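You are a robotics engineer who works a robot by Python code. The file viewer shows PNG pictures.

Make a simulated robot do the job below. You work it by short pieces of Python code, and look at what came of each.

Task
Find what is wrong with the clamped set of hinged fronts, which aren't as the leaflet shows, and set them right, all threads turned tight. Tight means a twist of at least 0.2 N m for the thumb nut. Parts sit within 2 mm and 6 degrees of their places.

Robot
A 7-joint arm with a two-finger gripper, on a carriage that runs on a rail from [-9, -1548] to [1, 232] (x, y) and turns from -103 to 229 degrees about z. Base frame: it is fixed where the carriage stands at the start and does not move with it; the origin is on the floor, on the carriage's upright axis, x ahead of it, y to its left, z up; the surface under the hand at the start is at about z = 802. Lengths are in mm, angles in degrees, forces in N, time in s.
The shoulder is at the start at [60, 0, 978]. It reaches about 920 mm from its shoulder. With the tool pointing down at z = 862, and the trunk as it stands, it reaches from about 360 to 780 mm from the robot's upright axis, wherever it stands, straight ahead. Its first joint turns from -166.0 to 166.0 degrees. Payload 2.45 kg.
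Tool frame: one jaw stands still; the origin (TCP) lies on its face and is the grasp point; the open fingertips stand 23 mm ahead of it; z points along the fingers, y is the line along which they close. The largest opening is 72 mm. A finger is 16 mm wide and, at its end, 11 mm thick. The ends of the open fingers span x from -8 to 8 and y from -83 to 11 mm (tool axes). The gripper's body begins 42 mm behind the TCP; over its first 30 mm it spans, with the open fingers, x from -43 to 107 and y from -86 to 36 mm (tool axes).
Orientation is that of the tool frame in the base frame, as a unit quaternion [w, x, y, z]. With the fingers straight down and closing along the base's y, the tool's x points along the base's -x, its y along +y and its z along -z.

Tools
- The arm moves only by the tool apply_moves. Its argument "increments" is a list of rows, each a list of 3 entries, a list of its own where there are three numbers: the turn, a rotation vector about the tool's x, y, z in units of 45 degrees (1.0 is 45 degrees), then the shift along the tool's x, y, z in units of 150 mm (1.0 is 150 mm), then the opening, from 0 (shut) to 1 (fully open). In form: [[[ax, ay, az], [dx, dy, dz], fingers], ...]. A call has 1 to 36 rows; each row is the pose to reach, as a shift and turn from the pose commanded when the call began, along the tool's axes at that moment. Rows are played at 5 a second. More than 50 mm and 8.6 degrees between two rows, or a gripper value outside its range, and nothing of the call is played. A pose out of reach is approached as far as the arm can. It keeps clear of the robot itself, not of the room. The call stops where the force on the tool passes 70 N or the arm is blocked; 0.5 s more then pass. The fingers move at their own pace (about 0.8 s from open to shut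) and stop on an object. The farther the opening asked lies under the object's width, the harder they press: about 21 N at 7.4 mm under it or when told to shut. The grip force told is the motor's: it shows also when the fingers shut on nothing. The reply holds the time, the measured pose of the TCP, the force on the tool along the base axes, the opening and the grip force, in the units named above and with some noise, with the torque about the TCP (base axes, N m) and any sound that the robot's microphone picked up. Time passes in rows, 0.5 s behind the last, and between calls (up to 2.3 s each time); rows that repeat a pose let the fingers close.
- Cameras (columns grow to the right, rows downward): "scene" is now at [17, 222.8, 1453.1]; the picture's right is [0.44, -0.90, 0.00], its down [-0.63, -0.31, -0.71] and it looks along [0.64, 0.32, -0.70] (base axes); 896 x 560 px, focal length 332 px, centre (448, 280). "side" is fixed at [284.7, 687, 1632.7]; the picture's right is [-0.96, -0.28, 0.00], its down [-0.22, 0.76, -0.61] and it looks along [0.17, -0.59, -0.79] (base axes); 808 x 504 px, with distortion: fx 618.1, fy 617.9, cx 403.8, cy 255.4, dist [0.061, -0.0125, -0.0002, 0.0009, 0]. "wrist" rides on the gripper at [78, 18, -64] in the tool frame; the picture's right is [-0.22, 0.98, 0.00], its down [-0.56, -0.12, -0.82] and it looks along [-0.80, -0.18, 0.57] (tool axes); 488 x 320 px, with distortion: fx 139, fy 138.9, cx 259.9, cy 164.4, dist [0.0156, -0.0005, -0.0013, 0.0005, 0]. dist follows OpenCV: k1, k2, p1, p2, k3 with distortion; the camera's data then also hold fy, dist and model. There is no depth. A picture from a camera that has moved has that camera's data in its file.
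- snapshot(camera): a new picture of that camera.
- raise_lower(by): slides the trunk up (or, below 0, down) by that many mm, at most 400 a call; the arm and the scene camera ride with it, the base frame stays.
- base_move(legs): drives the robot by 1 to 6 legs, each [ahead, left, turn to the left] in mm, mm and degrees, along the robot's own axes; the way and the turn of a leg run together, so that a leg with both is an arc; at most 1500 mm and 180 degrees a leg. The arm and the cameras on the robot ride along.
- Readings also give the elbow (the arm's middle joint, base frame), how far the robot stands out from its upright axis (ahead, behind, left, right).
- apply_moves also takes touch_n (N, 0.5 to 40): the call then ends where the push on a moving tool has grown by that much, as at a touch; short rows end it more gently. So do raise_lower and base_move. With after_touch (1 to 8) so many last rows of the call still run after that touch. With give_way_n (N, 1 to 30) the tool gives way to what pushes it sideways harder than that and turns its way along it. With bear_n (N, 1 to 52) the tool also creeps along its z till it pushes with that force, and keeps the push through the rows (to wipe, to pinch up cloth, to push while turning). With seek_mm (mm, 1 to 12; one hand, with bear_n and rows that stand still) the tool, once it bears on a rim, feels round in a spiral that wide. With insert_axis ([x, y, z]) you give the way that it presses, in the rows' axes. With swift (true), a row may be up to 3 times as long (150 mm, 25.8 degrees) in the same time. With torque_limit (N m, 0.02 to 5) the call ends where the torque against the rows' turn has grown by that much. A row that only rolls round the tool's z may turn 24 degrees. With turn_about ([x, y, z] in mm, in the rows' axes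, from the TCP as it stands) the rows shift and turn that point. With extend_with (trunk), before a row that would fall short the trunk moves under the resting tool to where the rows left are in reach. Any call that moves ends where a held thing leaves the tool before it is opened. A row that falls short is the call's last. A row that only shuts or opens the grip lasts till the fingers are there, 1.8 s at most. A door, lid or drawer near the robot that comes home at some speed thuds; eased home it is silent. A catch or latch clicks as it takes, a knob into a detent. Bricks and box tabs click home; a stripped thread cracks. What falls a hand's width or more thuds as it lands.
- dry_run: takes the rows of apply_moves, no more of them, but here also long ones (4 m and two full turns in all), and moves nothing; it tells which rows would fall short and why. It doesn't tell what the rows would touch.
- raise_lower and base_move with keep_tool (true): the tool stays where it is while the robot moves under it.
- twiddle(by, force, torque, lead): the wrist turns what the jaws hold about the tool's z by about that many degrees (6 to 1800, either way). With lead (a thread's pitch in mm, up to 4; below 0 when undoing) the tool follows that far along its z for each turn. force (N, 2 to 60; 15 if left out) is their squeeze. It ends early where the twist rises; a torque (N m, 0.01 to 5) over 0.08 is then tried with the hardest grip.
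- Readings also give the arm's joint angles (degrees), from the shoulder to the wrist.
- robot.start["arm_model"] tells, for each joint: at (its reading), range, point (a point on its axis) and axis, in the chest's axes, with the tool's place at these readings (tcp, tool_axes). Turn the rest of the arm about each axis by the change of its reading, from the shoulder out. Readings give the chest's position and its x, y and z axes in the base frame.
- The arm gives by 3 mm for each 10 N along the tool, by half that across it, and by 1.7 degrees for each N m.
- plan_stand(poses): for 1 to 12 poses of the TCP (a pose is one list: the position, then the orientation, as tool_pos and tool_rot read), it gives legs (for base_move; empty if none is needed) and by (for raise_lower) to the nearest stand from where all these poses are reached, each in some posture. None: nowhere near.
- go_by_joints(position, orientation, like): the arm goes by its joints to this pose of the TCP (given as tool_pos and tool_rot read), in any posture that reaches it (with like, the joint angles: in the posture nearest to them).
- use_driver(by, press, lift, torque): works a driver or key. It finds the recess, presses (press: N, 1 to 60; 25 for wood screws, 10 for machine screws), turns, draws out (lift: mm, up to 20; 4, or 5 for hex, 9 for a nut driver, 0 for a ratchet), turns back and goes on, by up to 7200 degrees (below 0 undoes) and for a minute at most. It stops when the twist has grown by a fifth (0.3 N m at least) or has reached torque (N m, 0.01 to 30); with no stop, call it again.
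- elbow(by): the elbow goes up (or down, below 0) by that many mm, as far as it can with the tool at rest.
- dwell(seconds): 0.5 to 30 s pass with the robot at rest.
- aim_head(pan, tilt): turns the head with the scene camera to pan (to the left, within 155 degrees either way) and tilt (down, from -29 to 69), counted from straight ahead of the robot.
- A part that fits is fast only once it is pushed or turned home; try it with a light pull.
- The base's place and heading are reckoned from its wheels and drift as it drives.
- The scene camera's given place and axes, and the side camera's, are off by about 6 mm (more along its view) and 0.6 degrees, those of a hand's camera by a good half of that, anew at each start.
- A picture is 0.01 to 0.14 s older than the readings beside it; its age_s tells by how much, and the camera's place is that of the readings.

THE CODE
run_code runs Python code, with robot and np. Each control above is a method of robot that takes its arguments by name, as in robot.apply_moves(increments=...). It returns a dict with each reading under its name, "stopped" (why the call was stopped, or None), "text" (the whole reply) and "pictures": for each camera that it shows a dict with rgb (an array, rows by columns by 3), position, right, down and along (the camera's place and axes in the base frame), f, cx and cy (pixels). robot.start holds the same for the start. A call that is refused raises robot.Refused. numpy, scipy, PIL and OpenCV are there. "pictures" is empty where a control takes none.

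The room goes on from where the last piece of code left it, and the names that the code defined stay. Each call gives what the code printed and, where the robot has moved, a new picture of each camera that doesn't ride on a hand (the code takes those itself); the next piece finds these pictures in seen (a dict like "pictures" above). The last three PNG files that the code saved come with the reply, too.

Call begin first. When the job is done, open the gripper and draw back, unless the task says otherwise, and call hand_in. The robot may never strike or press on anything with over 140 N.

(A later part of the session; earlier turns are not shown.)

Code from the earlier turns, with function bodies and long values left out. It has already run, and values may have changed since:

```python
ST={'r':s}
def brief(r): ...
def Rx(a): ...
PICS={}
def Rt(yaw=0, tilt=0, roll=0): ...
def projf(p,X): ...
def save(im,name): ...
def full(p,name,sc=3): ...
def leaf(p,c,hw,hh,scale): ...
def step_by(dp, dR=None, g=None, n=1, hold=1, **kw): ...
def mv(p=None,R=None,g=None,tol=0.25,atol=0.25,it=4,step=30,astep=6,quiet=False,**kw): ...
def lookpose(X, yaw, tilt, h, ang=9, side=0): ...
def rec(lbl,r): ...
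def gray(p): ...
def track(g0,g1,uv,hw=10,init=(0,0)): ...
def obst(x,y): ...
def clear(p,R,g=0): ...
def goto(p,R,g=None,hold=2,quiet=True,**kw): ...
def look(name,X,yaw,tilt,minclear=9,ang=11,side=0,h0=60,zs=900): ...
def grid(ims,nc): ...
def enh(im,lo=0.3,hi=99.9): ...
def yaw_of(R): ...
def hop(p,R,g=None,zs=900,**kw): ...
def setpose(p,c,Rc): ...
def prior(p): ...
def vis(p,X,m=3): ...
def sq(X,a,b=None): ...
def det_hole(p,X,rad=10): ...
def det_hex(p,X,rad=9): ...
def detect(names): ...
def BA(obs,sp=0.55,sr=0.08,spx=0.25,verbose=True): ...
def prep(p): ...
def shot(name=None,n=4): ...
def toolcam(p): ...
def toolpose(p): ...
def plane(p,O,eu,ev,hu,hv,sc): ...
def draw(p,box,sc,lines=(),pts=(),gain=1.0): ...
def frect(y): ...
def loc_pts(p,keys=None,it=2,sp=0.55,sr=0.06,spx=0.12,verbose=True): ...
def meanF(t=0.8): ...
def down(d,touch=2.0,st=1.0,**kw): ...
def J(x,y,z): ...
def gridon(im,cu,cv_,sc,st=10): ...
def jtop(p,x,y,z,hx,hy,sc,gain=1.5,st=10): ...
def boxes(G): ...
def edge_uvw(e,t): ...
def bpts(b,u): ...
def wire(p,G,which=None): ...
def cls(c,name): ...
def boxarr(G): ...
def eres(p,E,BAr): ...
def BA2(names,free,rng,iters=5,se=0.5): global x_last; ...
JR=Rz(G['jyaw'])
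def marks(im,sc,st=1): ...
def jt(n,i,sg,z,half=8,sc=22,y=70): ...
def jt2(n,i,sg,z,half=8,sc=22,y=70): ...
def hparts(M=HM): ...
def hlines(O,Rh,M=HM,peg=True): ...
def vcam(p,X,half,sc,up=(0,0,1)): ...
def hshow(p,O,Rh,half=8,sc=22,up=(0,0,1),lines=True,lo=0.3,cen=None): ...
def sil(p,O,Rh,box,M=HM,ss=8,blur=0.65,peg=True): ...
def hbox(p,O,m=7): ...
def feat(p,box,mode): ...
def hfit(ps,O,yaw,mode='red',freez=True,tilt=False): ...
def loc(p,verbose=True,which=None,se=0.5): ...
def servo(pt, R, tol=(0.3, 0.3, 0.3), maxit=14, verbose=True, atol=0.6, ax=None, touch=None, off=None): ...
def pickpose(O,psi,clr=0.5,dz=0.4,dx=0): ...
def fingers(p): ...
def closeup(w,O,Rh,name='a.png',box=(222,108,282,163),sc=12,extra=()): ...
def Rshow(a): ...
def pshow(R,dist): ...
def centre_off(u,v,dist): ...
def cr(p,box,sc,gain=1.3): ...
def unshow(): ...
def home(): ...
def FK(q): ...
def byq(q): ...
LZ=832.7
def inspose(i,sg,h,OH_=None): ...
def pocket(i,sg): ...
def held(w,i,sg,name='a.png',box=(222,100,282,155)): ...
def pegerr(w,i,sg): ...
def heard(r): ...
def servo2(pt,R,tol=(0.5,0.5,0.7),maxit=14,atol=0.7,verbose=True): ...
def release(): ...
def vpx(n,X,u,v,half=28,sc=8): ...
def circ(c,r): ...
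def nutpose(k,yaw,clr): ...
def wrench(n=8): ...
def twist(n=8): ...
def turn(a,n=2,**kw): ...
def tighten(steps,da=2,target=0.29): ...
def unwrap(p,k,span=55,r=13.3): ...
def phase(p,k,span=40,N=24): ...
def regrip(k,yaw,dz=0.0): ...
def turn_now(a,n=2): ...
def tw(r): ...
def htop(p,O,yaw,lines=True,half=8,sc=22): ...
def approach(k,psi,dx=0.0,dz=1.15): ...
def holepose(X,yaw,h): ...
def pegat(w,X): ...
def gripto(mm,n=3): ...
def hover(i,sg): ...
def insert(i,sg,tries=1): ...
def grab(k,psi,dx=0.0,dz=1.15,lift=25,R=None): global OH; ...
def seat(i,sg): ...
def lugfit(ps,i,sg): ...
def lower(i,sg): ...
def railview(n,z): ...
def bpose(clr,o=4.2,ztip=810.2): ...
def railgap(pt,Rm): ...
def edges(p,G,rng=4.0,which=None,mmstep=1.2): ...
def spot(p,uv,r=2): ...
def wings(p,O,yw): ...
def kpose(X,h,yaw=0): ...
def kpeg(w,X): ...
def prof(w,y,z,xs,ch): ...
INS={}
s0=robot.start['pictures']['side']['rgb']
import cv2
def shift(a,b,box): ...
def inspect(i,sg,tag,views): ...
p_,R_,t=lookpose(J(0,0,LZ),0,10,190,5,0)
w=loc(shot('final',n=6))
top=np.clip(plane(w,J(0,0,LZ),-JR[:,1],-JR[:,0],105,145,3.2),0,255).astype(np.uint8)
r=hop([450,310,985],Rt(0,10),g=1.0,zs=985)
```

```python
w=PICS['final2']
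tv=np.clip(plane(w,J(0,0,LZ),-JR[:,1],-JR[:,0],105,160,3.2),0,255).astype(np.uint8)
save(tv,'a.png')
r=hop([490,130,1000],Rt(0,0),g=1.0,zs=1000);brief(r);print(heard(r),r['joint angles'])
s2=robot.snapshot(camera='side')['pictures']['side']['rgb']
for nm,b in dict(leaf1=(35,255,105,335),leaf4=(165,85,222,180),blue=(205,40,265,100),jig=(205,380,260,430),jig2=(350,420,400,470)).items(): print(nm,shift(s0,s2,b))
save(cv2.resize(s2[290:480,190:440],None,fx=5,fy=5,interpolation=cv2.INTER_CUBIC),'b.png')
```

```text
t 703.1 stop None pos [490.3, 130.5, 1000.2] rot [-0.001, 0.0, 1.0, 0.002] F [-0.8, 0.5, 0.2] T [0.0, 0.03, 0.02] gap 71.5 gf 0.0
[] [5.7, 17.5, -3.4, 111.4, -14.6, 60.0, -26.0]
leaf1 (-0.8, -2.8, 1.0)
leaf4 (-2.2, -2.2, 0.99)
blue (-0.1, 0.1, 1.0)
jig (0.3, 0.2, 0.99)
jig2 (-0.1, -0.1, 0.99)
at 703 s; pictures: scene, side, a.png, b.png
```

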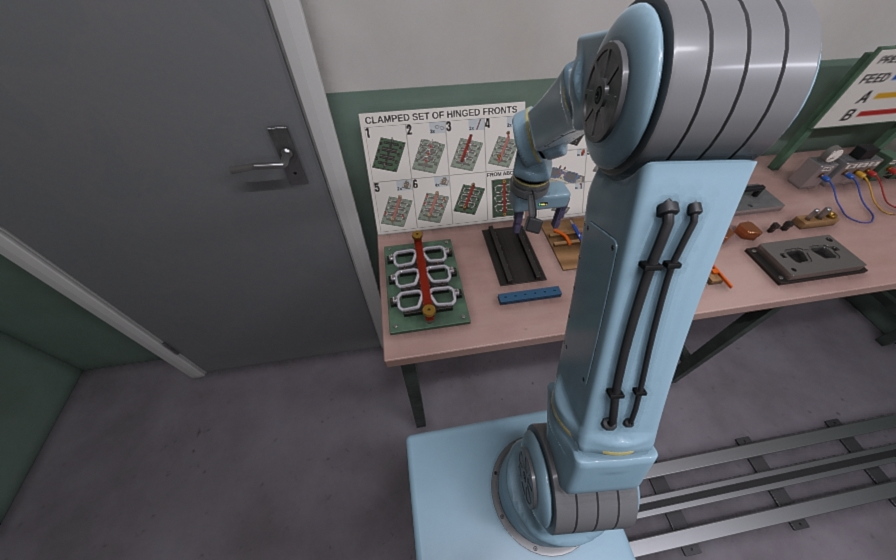

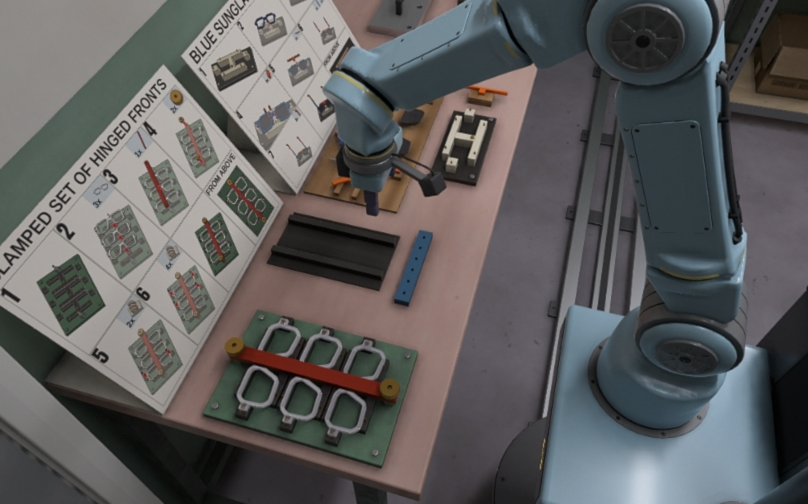

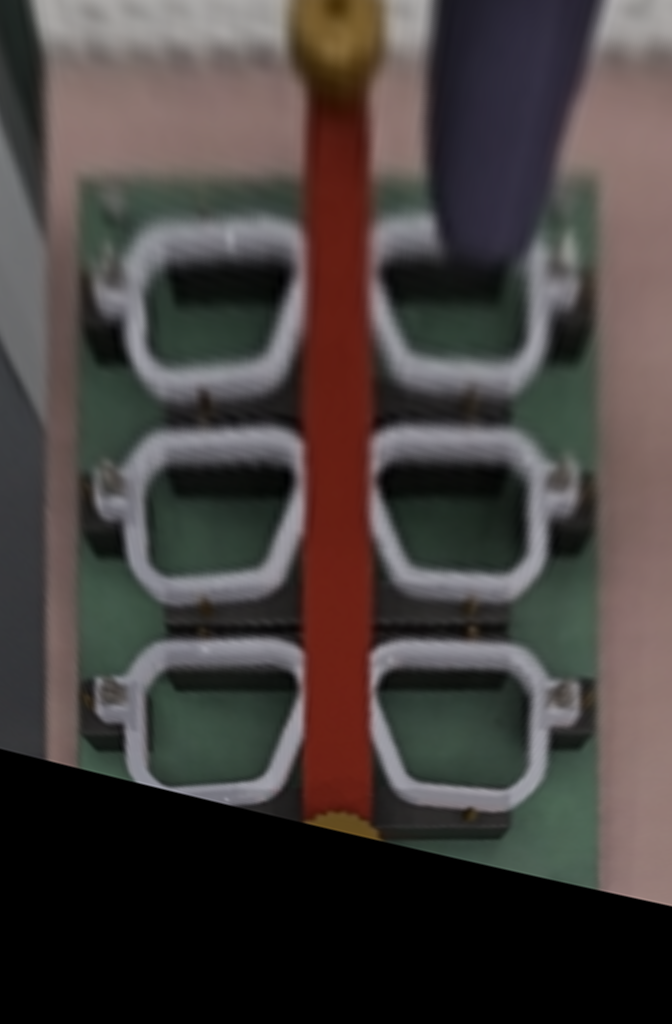

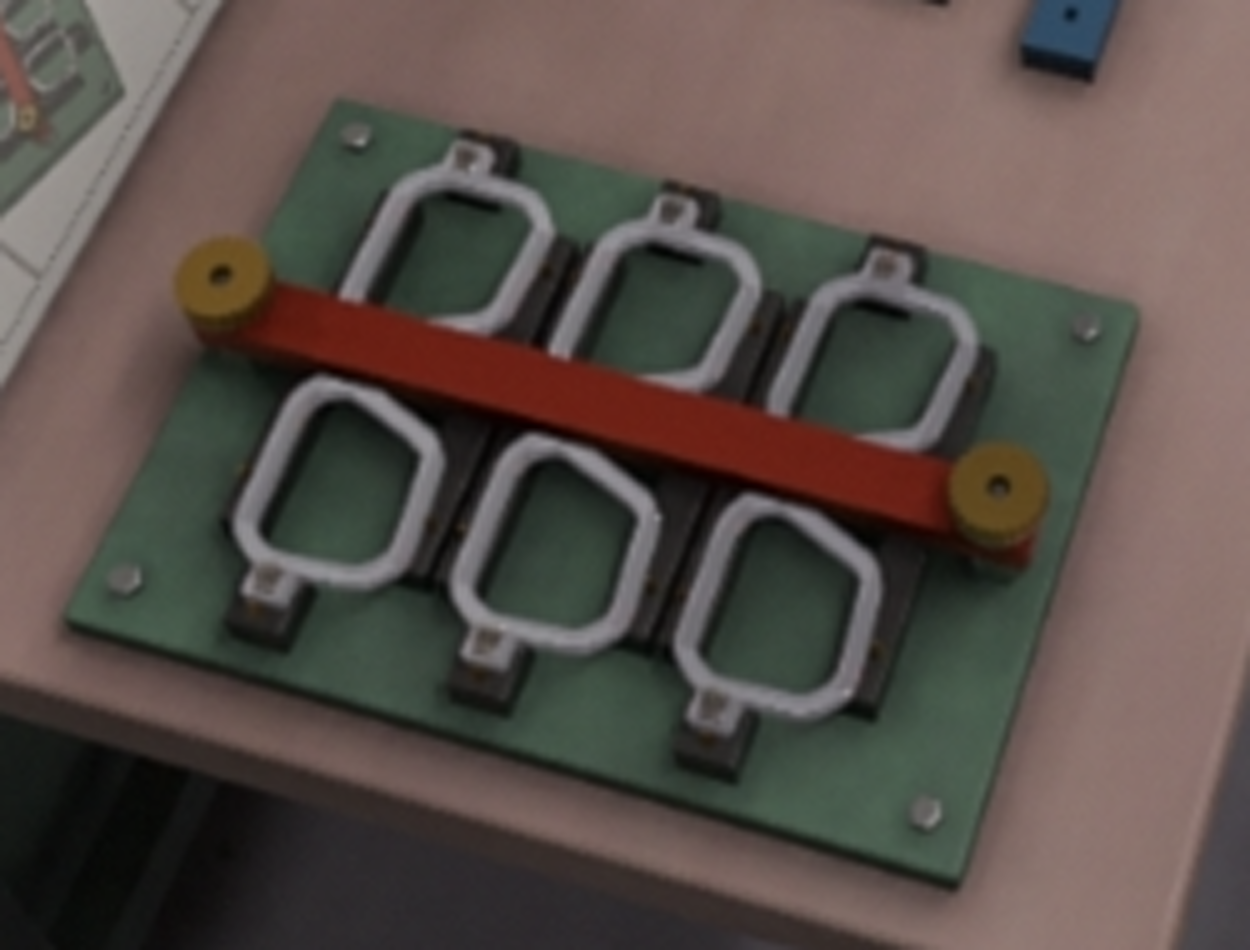

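Request:
hand_in()

```text
Handed in.
```

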